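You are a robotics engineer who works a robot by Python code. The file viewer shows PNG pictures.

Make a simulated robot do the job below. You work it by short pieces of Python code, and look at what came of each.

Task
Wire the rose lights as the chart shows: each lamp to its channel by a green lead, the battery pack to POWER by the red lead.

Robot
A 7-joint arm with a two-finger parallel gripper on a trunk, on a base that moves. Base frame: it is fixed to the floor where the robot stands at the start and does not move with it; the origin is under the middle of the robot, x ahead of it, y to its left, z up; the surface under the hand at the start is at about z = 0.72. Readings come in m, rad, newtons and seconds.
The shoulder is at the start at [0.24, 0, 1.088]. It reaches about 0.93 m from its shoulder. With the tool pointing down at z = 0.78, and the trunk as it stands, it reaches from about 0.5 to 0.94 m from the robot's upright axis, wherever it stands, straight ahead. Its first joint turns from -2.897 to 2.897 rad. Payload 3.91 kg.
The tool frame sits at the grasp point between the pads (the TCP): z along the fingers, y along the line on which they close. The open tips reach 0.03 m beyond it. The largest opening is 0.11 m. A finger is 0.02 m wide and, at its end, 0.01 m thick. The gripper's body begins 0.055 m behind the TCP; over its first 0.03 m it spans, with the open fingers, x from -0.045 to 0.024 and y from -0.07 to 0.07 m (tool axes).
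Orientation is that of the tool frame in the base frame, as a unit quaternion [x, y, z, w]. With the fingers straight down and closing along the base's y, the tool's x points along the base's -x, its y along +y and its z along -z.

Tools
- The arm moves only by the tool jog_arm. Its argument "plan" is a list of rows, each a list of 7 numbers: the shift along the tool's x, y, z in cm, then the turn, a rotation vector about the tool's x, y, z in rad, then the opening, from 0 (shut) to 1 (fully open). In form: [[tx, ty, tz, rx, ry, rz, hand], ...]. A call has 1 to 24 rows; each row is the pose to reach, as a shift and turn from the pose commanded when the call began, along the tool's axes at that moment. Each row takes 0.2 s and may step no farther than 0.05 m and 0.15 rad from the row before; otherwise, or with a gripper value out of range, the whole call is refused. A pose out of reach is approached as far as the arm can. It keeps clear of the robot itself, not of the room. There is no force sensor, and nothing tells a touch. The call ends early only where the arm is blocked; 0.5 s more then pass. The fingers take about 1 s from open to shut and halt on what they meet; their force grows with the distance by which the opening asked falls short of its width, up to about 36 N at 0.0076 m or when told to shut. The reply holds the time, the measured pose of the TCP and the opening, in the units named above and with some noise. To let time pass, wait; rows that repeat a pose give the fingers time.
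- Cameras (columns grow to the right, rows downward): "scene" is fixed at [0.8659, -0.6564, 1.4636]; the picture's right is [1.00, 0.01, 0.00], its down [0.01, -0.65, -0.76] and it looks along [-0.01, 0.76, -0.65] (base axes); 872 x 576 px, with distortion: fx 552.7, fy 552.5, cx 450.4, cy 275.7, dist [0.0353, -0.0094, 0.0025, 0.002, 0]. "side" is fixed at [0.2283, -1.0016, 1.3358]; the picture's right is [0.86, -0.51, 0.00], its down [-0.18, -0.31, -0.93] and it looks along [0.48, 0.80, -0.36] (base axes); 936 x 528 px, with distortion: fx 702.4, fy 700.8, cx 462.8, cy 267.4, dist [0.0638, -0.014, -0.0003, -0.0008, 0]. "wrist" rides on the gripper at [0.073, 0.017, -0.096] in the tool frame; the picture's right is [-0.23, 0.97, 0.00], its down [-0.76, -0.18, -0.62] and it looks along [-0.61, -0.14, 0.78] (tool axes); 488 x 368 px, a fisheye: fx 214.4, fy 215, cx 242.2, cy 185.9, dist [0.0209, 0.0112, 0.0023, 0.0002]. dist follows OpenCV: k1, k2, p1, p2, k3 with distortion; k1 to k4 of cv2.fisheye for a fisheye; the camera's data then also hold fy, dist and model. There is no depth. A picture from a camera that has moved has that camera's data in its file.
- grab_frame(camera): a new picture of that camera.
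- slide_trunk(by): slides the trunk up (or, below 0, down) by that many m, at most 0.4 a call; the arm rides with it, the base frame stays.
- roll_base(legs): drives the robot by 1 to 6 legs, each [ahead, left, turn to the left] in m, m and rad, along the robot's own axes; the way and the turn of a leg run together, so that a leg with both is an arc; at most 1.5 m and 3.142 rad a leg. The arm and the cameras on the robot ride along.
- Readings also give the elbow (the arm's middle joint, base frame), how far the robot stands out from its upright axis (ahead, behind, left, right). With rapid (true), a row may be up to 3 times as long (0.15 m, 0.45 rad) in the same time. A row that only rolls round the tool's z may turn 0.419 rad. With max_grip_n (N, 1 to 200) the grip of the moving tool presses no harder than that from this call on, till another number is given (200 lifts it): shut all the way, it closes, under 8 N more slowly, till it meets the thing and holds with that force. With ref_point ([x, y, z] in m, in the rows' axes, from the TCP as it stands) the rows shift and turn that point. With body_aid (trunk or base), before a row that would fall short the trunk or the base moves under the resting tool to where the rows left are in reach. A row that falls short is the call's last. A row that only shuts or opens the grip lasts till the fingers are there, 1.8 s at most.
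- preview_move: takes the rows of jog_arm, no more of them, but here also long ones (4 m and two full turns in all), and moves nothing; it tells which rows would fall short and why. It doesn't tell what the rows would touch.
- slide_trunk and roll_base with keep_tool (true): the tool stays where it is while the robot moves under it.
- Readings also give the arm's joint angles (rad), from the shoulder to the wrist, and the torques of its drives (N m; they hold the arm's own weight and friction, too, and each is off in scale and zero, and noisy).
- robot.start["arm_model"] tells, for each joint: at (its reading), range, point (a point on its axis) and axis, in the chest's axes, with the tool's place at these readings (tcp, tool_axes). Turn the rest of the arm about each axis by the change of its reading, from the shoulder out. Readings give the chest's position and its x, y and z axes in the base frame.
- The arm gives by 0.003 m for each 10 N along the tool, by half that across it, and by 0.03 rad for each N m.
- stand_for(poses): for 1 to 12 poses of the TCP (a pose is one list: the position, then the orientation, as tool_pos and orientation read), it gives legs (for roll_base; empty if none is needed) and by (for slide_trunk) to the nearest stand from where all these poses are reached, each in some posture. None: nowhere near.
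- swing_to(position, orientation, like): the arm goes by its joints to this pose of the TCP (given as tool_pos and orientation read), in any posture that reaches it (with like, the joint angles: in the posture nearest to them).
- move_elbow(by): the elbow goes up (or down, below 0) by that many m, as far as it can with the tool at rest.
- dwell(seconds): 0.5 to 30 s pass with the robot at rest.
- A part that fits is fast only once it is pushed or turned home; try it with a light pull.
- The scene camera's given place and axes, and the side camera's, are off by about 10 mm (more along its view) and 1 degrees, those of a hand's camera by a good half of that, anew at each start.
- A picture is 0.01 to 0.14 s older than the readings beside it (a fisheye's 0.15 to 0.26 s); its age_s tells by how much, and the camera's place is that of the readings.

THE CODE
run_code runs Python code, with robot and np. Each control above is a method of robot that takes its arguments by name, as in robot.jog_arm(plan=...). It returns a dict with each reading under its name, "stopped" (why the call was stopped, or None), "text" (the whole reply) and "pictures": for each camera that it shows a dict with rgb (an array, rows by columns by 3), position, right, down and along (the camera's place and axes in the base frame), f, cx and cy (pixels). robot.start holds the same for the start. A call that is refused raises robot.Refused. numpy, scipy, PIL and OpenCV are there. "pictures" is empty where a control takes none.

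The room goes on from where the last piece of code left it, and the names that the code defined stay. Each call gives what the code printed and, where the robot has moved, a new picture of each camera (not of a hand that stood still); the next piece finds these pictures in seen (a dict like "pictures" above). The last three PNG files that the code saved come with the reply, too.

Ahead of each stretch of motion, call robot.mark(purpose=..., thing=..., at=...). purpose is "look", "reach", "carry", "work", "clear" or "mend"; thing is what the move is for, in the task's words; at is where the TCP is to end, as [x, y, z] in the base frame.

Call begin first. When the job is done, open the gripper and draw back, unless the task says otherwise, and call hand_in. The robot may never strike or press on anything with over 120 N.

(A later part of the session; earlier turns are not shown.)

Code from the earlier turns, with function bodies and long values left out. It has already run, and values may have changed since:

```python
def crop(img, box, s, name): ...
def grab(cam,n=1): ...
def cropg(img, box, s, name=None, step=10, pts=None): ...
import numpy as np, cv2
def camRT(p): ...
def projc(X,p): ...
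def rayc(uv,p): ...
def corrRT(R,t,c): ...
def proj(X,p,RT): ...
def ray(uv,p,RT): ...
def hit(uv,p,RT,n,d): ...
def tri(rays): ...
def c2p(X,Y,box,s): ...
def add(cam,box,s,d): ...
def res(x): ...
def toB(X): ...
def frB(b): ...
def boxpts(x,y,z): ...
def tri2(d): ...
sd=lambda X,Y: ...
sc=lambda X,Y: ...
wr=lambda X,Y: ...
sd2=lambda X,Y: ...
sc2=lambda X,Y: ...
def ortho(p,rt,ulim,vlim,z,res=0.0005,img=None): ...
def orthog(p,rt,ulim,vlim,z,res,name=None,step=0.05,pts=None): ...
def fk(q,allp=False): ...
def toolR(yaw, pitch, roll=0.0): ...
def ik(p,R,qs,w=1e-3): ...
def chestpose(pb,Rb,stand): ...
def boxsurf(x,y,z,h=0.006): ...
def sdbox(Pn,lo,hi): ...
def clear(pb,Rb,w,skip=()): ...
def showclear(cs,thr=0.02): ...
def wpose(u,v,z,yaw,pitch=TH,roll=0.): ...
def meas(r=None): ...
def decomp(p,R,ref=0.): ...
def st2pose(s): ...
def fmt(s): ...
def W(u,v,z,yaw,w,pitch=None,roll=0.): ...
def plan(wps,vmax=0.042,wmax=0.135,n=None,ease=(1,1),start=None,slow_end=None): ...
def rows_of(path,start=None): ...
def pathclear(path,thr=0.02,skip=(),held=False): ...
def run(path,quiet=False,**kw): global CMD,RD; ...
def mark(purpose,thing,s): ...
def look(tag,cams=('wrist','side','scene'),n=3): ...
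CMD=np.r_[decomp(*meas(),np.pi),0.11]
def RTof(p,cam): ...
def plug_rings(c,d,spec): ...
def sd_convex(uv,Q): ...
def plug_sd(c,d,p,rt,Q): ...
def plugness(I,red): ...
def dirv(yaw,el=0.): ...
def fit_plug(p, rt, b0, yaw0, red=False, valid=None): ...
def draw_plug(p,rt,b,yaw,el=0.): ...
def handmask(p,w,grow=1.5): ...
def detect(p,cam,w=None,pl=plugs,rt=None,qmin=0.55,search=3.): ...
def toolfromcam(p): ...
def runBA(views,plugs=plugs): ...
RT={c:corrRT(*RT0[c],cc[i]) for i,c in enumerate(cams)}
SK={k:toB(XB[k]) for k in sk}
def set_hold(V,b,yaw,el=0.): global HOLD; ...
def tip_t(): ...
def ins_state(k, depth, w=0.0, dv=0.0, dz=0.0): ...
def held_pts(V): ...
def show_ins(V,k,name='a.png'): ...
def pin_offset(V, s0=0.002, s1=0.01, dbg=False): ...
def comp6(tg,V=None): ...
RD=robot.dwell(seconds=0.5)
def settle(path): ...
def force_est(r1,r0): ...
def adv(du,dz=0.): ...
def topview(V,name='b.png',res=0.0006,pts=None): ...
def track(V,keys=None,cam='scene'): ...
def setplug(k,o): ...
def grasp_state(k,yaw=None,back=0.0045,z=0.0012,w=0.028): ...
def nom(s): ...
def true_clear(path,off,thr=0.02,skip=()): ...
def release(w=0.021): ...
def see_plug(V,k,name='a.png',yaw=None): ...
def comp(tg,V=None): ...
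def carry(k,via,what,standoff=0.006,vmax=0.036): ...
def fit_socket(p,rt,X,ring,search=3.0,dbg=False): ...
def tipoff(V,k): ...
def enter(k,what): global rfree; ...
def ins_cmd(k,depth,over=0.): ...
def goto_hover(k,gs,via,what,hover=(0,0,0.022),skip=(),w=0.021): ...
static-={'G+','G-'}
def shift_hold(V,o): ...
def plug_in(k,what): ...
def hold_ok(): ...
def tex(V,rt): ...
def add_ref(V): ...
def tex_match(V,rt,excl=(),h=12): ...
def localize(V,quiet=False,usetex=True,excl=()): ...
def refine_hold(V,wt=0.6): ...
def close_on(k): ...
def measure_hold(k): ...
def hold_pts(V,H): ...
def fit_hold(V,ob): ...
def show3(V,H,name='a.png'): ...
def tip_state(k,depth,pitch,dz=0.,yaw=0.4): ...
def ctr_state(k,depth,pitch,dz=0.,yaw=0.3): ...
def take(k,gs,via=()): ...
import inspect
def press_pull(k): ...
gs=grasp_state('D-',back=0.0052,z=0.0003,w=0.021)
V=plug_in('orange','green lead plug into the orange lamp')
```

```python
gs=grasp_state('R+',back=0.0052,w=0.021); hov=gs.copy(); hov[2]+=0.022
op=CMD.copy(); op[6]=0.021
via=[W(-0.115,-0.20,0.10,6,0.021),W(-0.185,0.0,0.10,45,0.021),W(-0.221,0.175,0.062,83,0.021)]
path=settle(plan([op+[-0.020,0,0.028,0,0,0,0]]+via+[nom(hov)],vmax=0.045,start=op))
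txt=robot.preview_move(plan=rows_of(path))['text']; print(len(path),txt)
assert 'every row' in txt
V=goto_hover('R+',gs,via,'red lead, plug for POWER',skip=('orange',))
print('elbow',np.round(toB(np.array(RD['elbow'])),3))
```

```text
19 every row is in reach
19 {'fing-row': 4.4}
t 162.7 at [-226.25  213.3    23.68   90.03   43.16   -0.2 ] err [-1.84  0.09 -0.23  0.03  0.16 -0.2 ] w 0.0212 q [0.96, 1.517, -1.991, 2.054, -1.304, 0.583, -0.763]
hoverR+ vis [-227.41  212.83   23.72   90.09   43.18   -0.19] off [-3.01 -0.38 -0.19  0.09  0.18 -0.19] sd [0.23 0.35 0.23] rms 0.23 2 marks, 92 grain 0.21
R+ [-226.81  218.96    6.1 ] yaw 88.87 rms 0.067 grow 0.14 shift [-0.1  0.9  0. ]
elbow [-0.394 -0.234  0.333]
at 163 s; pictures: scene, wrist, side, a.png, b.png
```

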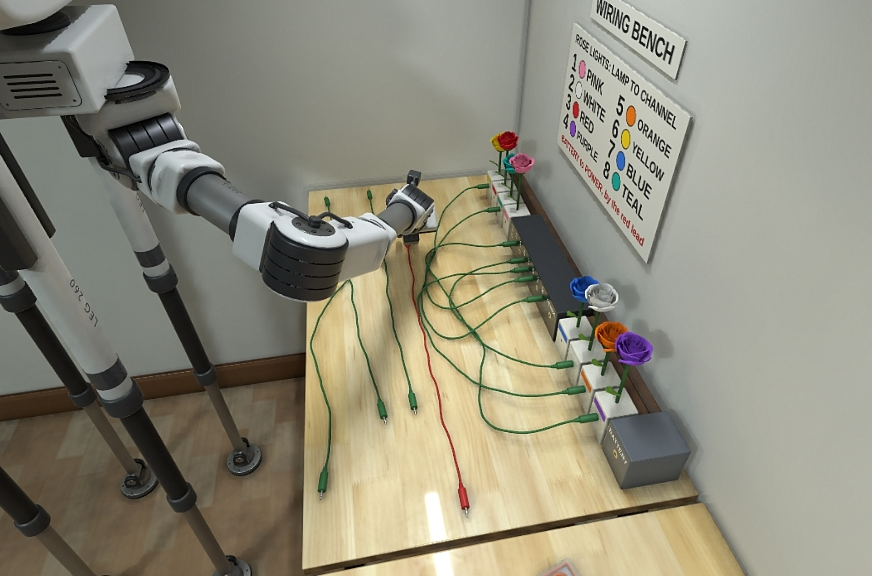

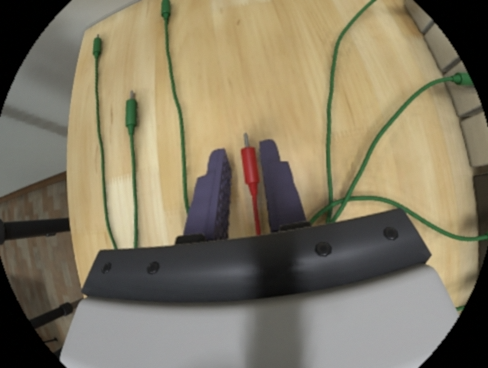

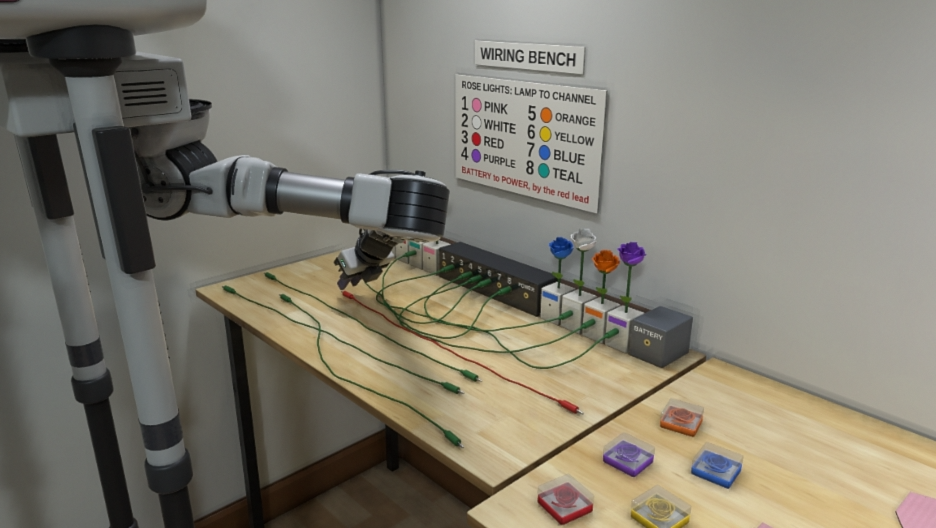

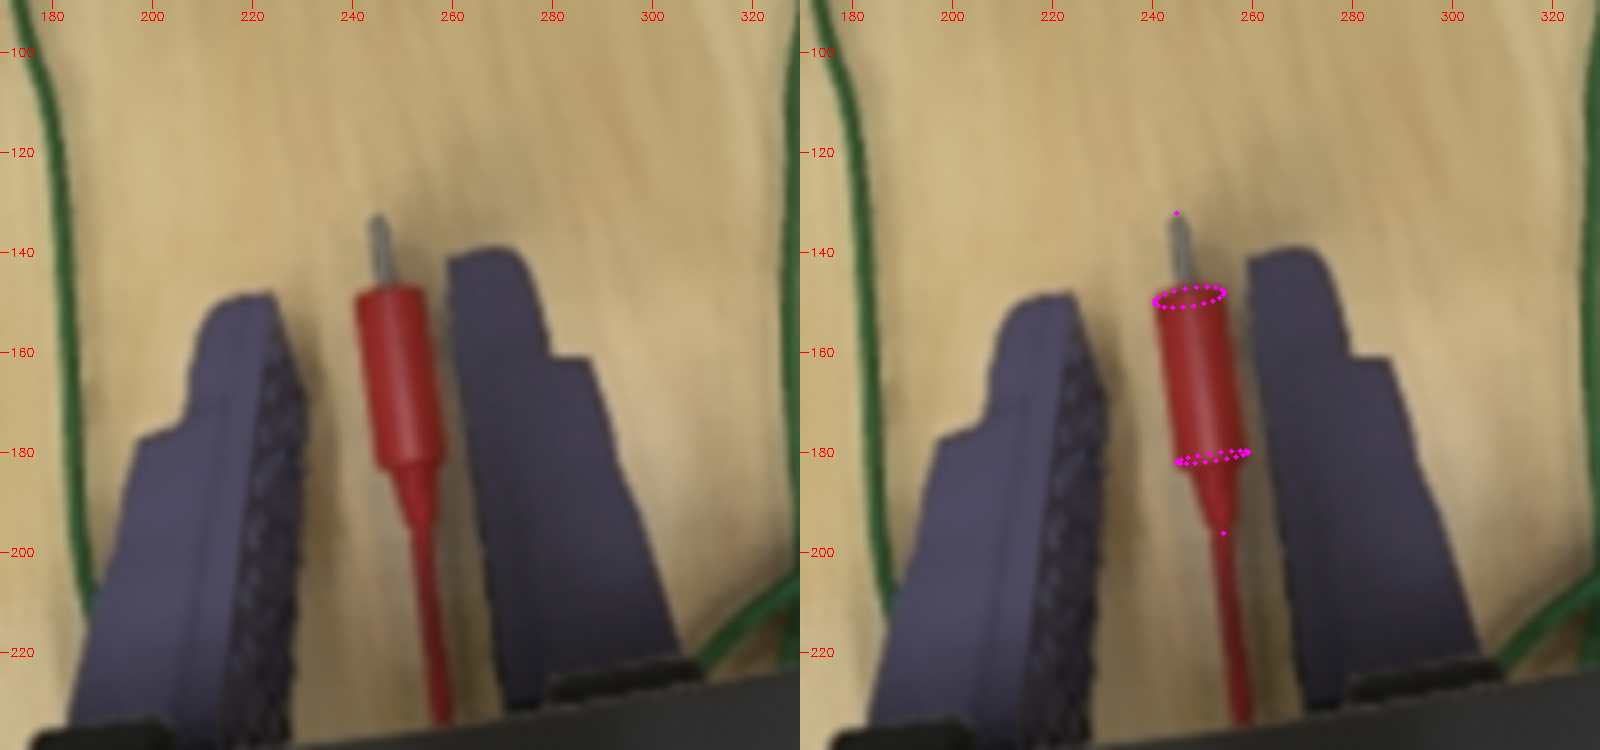

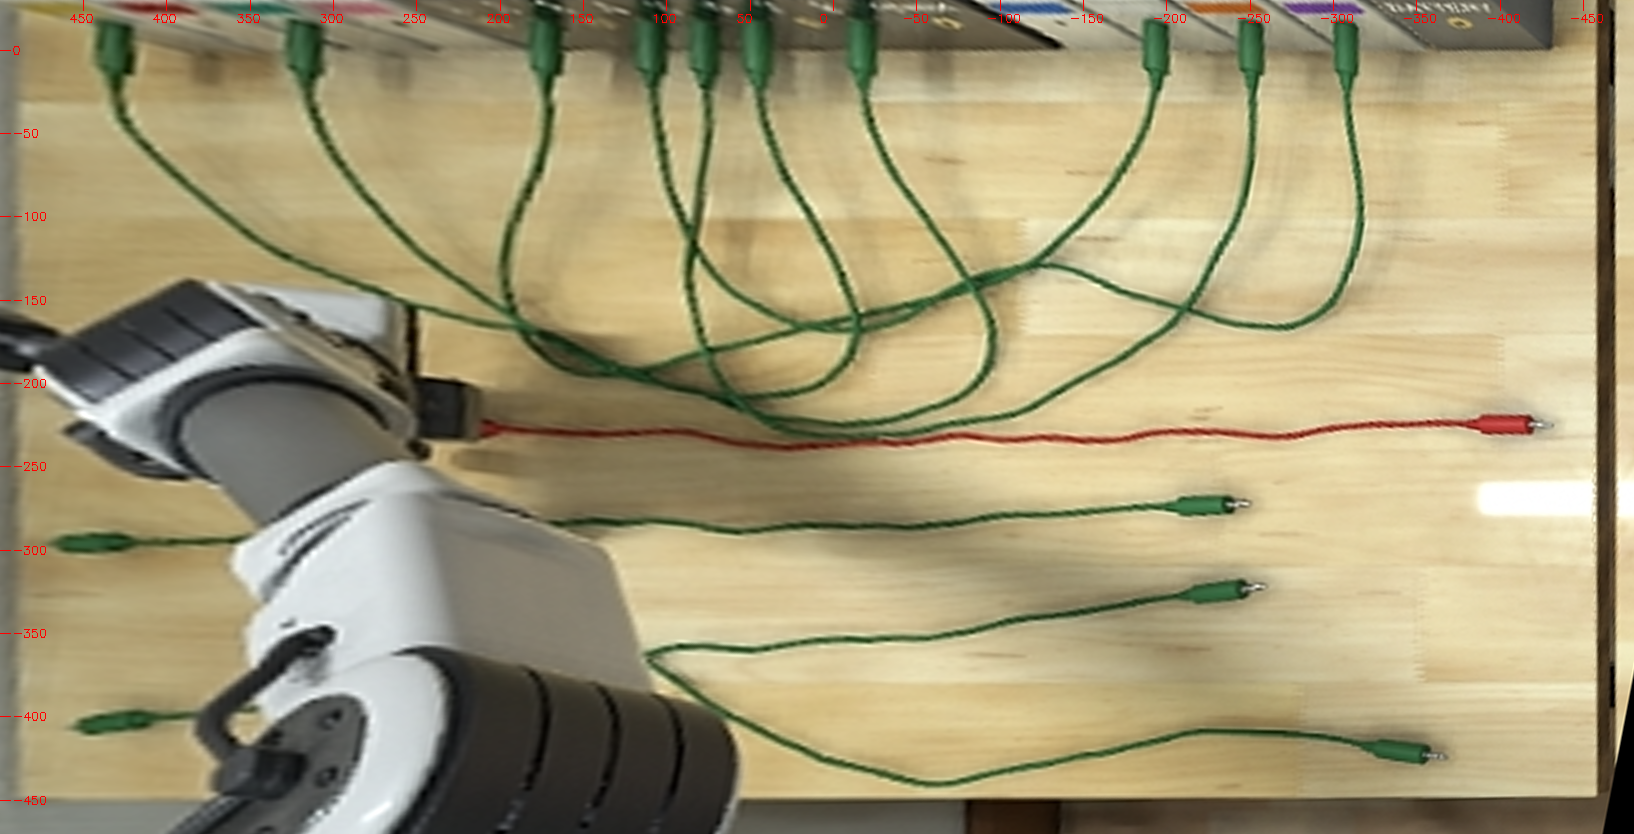

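```python
add_ref(V); gs=grasp_state('R+',back=0.0056,z=0.0010,w=0.021); V=take('R+',gs); hold_ok()
```

```text
t 164.8 at [-224.78  211.91    0.47   88.78   43.15   -0.05] err [-0.87 -1.84 -1.01 -0.09  0.15 -0.05] w 0.0102 q [0.949, 1.491, -2.04, 2.032, -1.347, 0.539, -0.745]
heldR+ vis [-227.28  212.6    -0.19   88.71   43.18   -0.15] off [-3.37 -1.14 -1.67 -0.16  0.18 -0.15] sd [0.17 0.32 0.15] rms 0.26 2 marks, 109 grain 0.17
R+ [-227.46  219.27    6.1 ] yaw 87.71 rms 0.095 grow -0.07 shift [-0.3  2.7  0. ]
hold: centre from wedge [6.68 0.32 6.27] yaw -1.0 el -0.18
pin offset 0.16 0.094 pin mid lateral 0.08 yaw -0.61
at 165 s; pictures: scene, wrist, side, c.png
```

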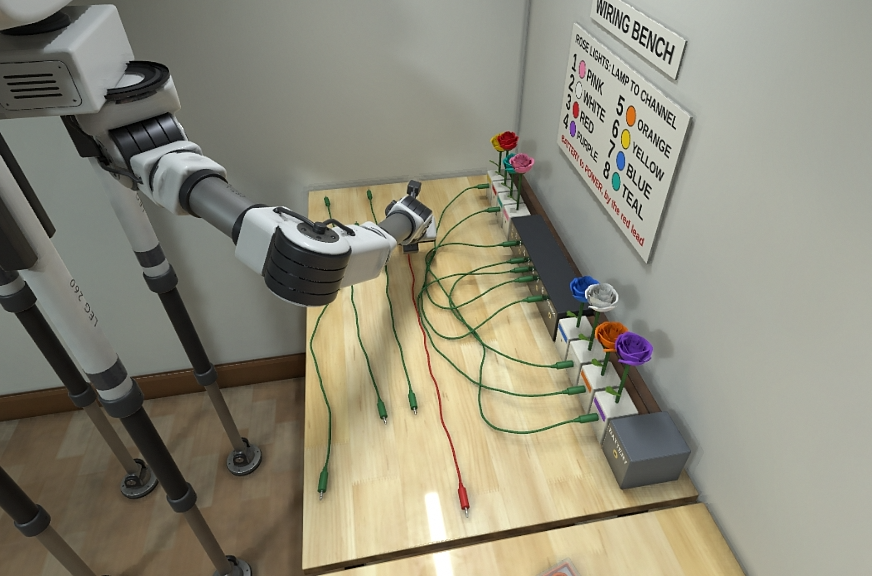

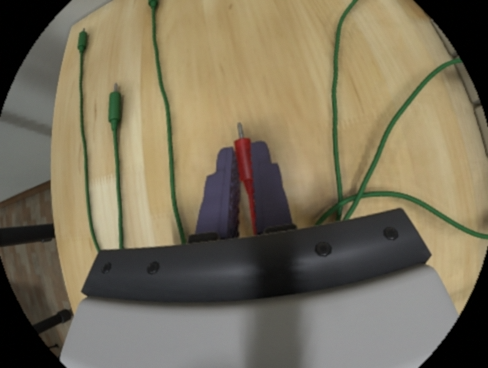

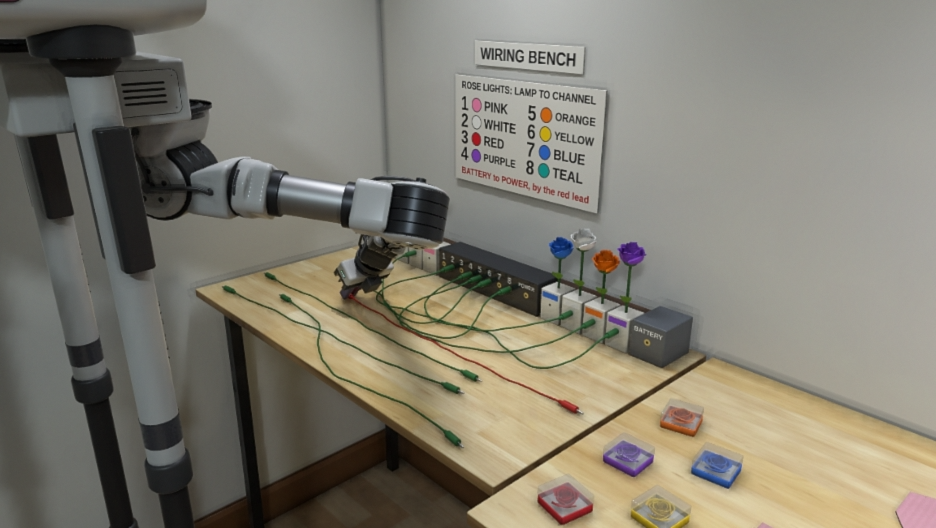

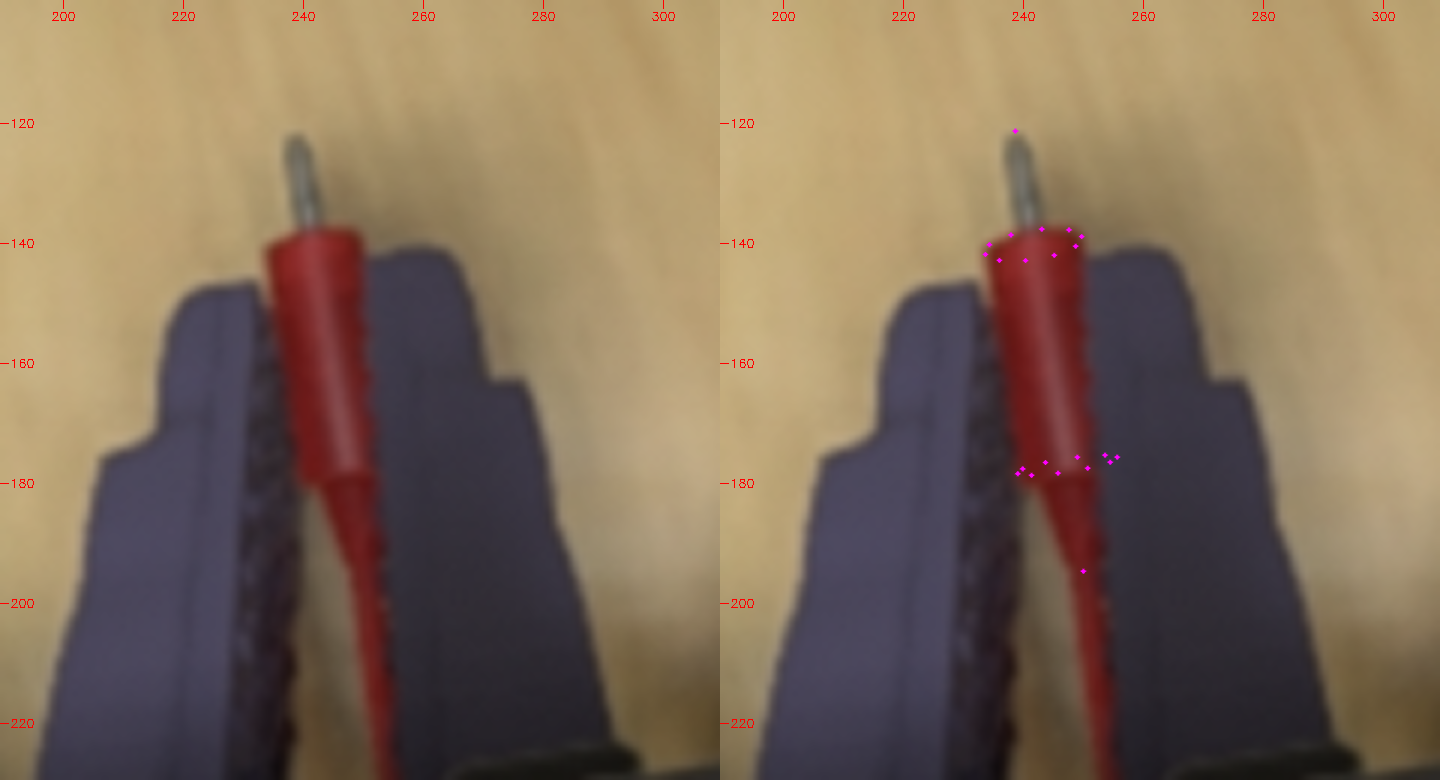

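```python
vp=SK['power'][1]
V=carry('power',[W(-0.217,0.207,0.036,78,0),W(-0.152,0.128,0.088,35,0),W(-0.095,-0.005,0.095,4,0),W(-0.068,vp+0.012,0.066,0,0),W(-0.054,vp,0.042,0,0)],'red lead plug to POWER',vmax=0.038)
print('elbow',np.round(toB(np.array(RD['elbow'])),3))
```

```text
20 {'fing-table': 1.1}
t 168.9 at [ -38.63 -106.03   35.04    0.44   43.45    0.19] err [-0.83 -1.99  1.13 -0.17  0.27  0.19] w 0.0102 q [1.299, 1.363, -1.827, 1.873, -2.428, 0.826, 0.901]
prepower vis [ -41.26 -105.4    32.73    0.53   43.46    0.09] off [-3.46 -1.36 -1.18 -0.08  0.28  0.09] sd [0.13 0.1  0.25] rms 0.12 6 marks, 9 grain 0.74
tip - socket (mm) [-7.19 -1.12 -0.62]
pin [0.0002 0.0874]
elbow [-0.498 -0.288  0.285]
at 169 s; pictures: scene, wrist, side, a.png, b.png
```

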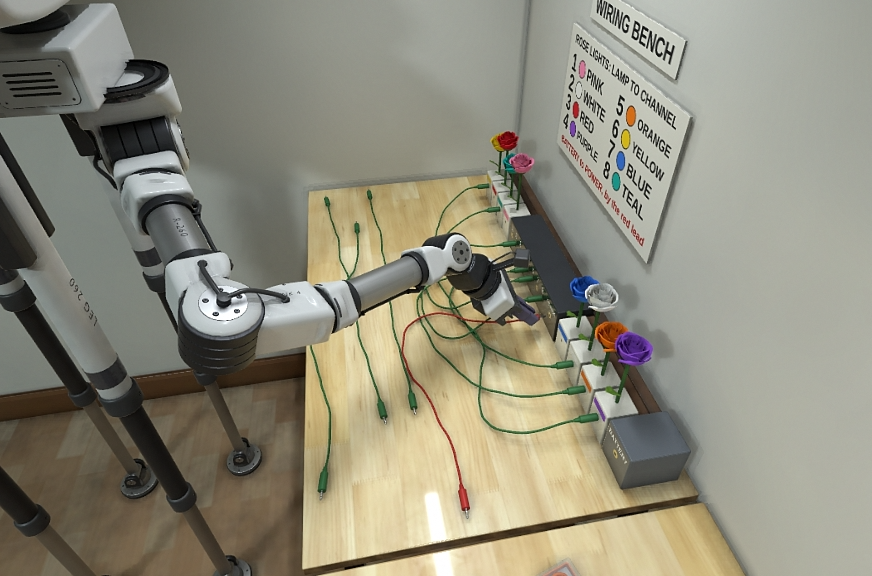

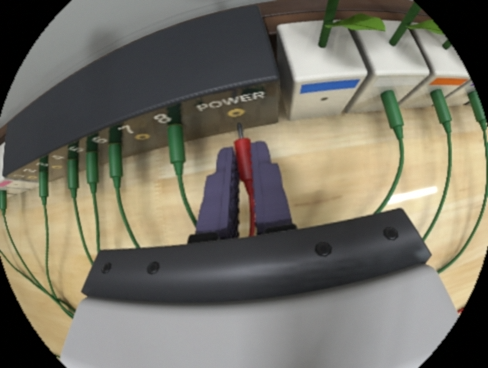

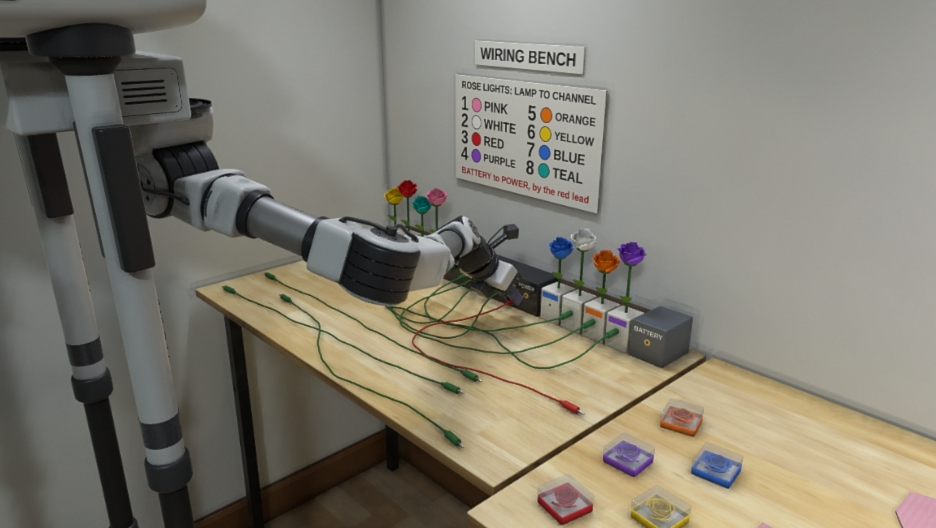

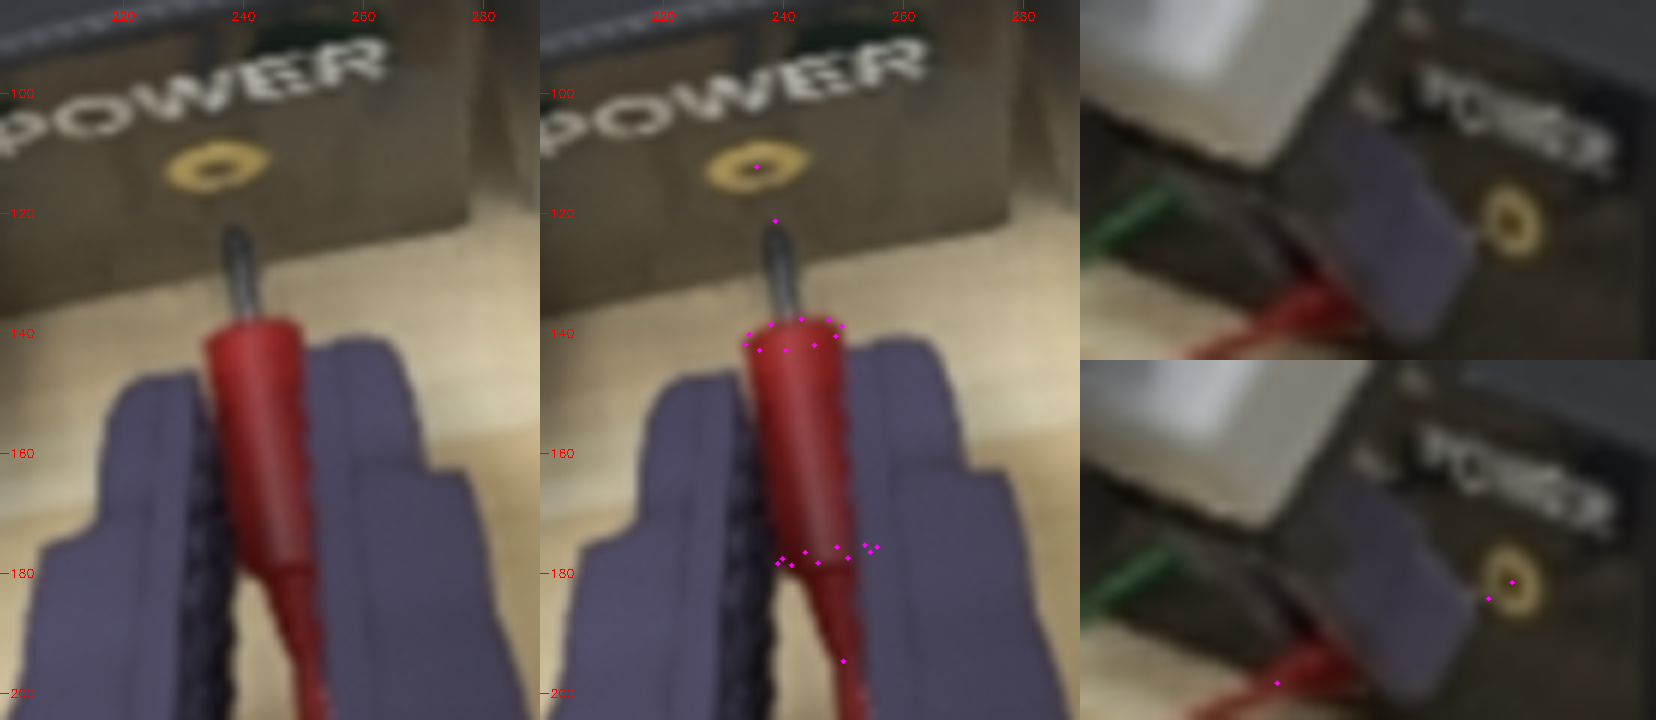

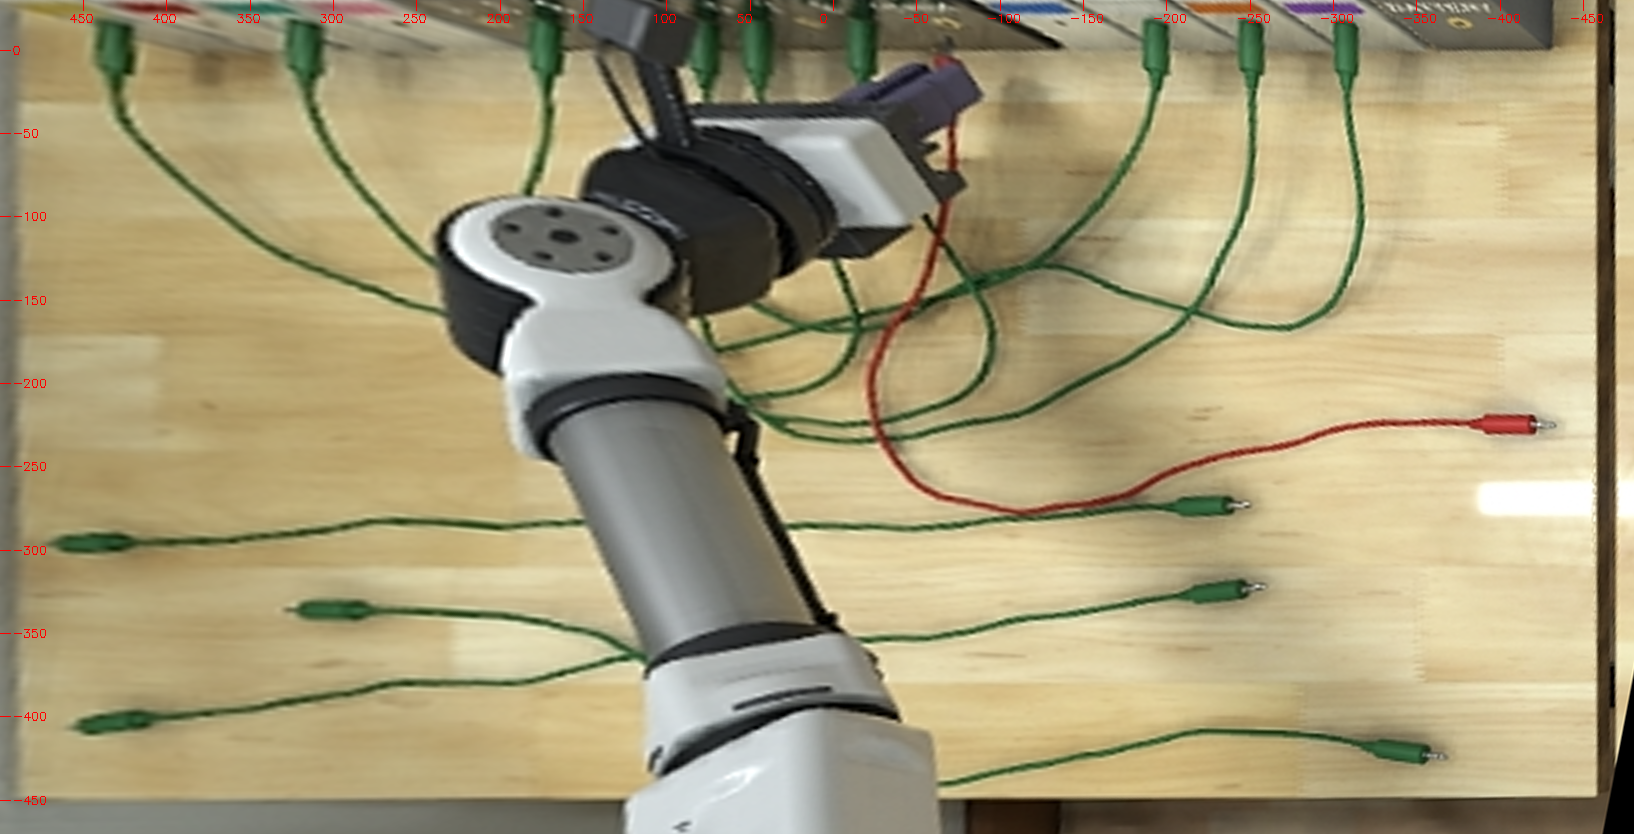

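```python
V=plug_in('power','red lead plug into POWER')
o=track(V,['C-','B-','A-','R-','C+','B+','A+'])
V['scene2']=grab('scene',6) if 'n' in inspect.signature(grab).parameters else grab('scene')
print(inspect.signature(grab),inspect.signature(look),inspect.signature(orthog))
orthog(V['scene2'],RT['scene'],(-0.33,-0.19),(-0.32,-0.06),0.003,0.00018,'c.png')
```

```text
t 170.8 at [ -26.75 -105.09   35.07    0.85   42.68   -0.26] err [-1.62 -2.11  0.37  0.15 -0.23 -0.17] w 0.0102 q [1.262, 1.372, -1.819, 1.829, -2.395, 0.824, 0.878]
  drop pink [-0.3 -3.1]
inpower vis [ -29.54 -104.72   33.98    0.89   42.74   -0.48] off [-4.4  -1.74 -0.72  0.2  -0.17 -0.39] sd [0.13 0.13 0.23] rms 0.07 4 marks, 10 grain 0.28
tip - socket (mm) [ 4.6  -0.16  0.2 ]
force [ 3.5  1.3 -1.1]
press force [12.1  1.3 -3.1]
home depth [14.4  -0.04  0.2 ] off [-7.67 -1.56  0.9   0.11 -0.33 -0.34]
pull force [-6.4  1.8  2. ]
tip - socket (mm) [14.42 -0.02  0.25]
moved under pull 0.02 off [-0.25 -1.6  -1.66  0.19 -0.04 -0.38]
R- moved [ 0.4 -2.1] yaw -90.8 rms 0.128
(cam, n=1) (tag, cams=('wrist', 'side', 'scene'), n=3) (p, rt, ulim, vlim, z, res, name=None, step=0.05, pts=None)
at 173 s; pictures: scene, wrist, side, a.png, b.png, c.png
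```

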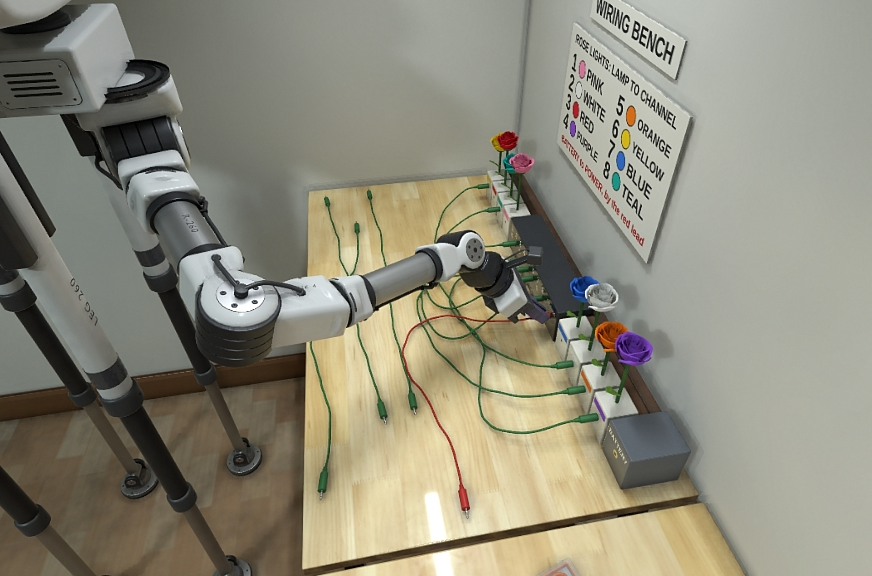

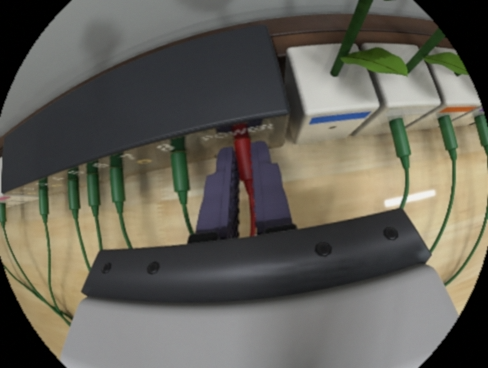

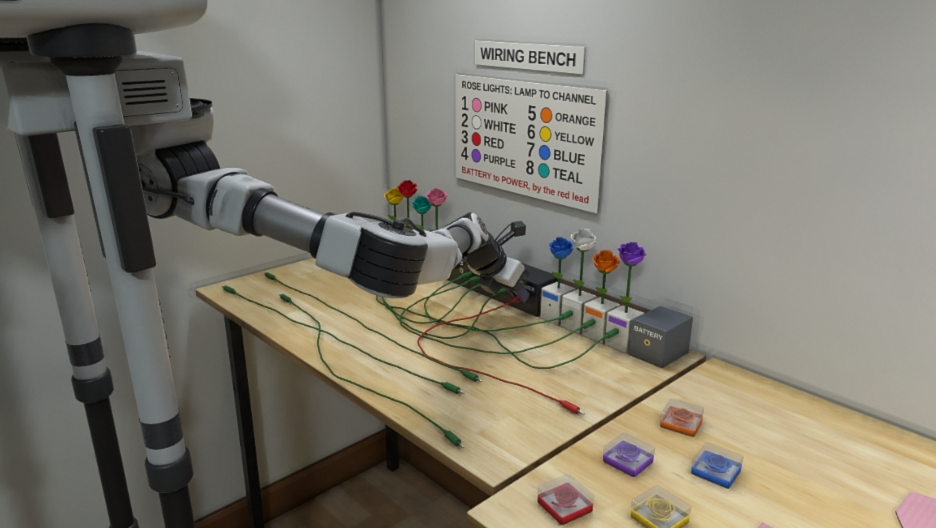

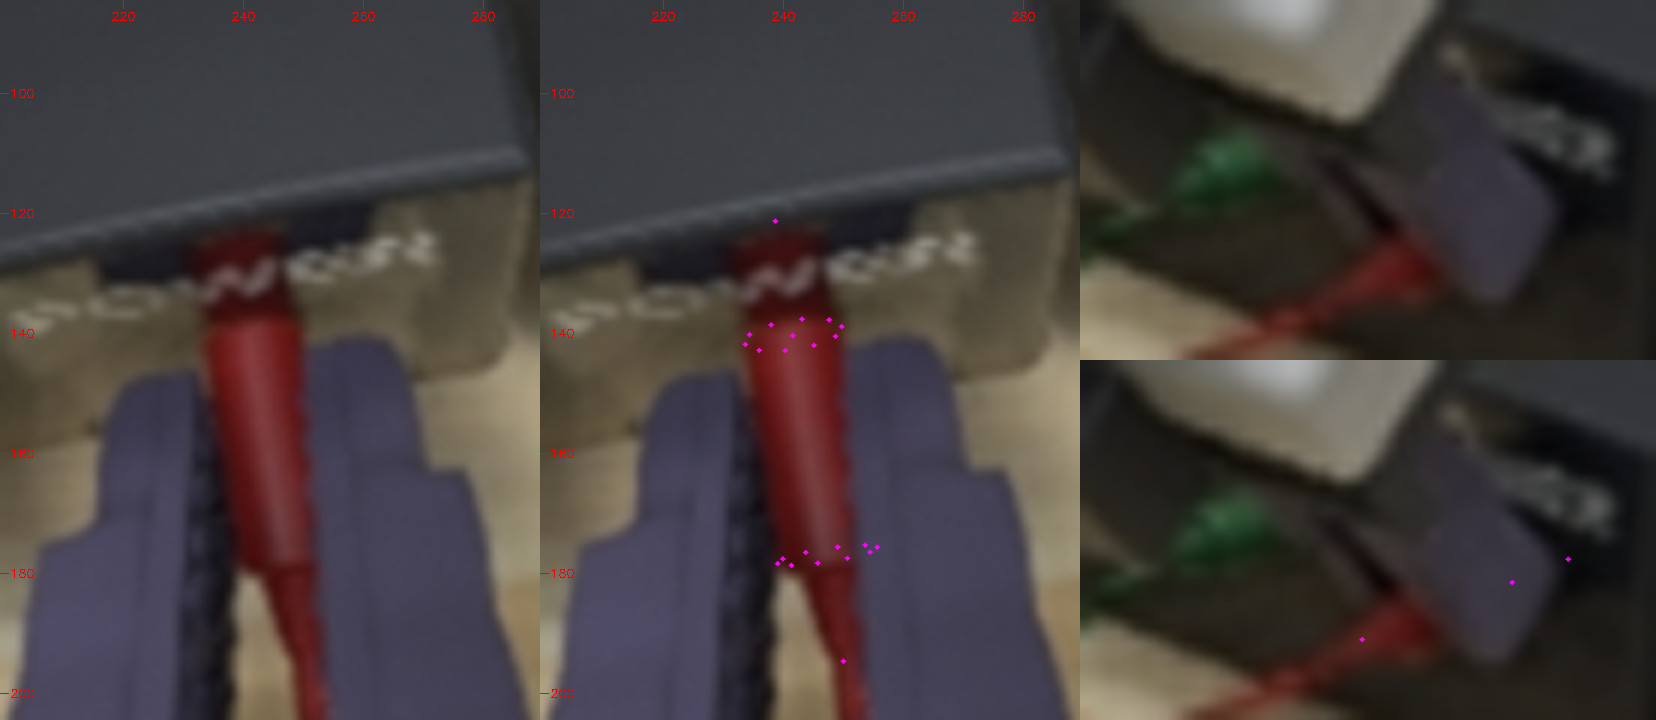

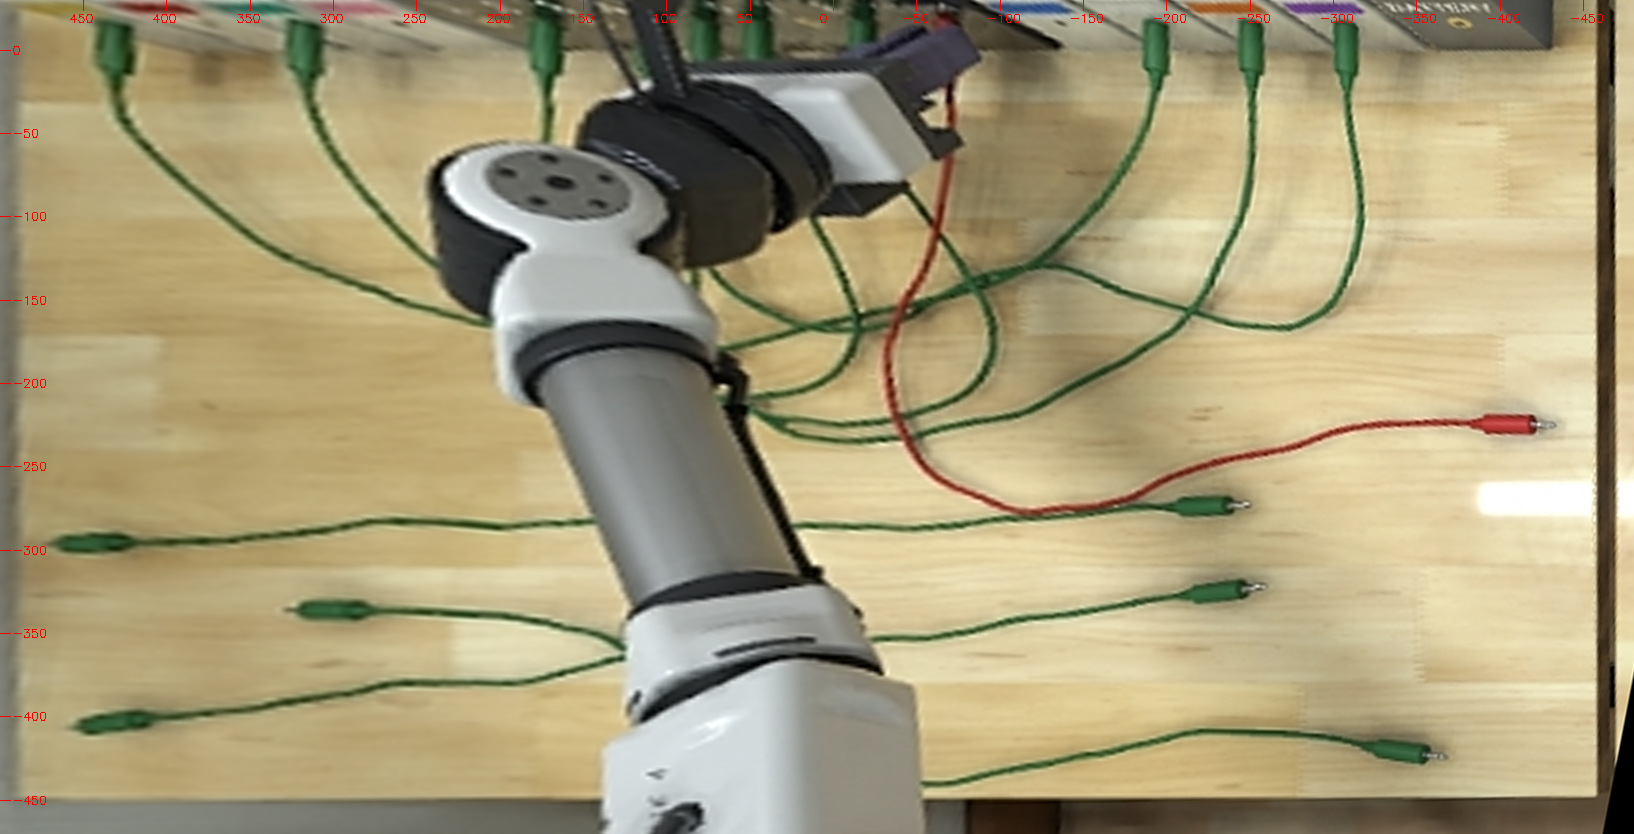

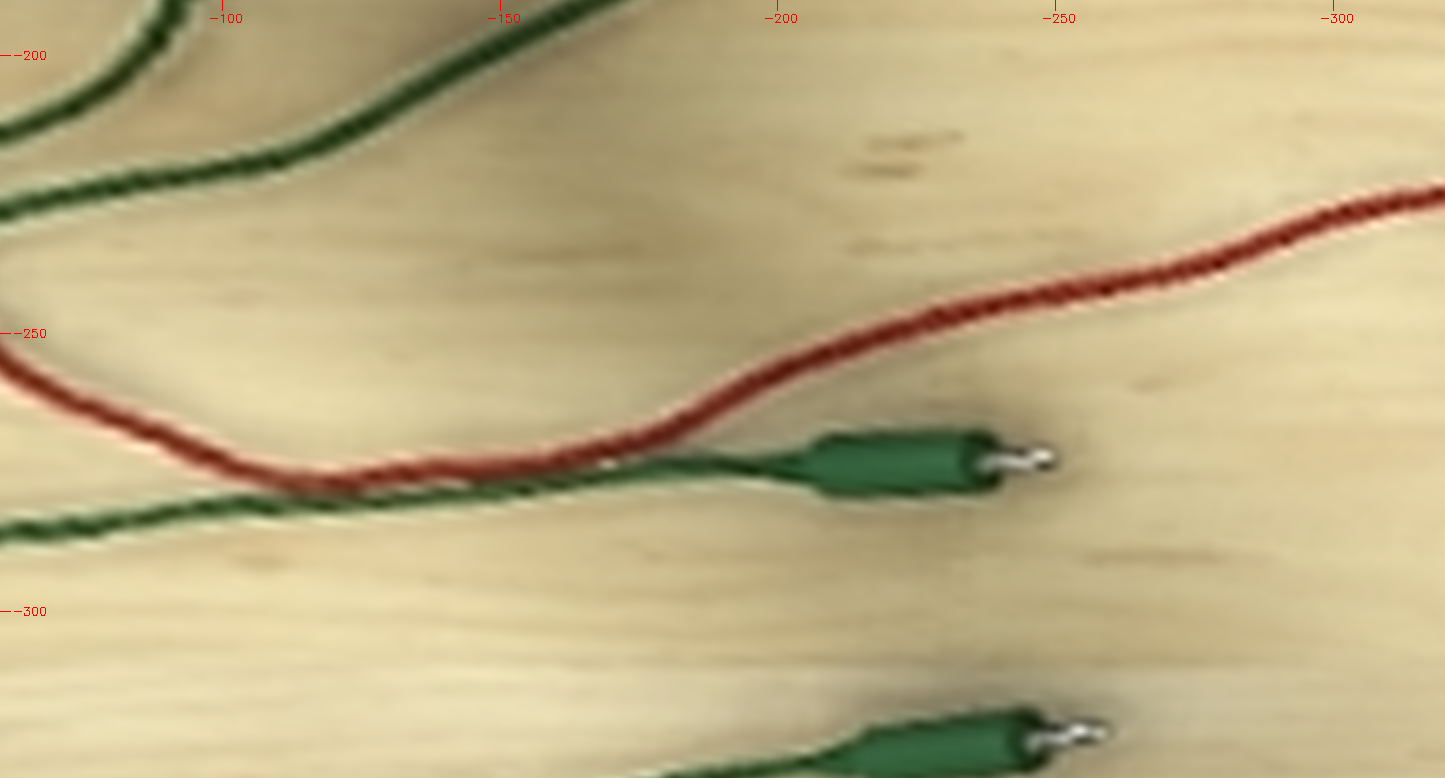

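```python
static.discard('R-'); setplug('R-',o['R-'])
w=0.018
gs=grasp_state('C-',back=0.0050,w=w); hov=gs.copy(); hov[2]+=0.022
op=CMD.copy(); op[6]=w
via=[W(-0.125,-0.125,0.088,-24,w),W(-0.252,-0.198,0.058,-79,w)]
path=settle(plan([op+[-0.020,0,0.028,0,0,0,0]]+via+[nom(hov)],vmax=0.045,start=op))
txt=robot.preview_move(plan=rows_of(path))['text']; print(len(path),txt)
assert 'every row' in txt
V=goto_hover('C-',gs,via,'next green lead, first plug',skip=('power',),w=w)
print('elbow',np.round(toB(np.array(RD['elbow'])),3))
```

```text
17 every row is in reach
17 {'fing-row': 6.9}
t 177.9 at [-273.37 -222.44   23.54  -90.12   43.02   -0.12] err [-2.34 -3.22 -0.36 -0.12  0.02 -0.12] w 0.018 q [1.321, 1.573, -2.058, 2.147, -2.304, 1.773, 2.51]
hoverC- vis [-274.79 -220.36   22.77  -90.13   43.14   -0.11] off [-3.76 -1.14 -1.13 -0.13  0.14 -0.11] sd [0.14 0.27 0.2 ] rms 0.33 4 marks, 111 grain 0.22
C- [-273.49 -225.3     6.1 ] yaw -88.41 rms 0.073 grow 0.09 shift [-0.2 -0.8  0. ]
elbow [-0.506 -0.303  0.352]
at 178 s; pictures: scene, wrist, side, a.png, b.png
```

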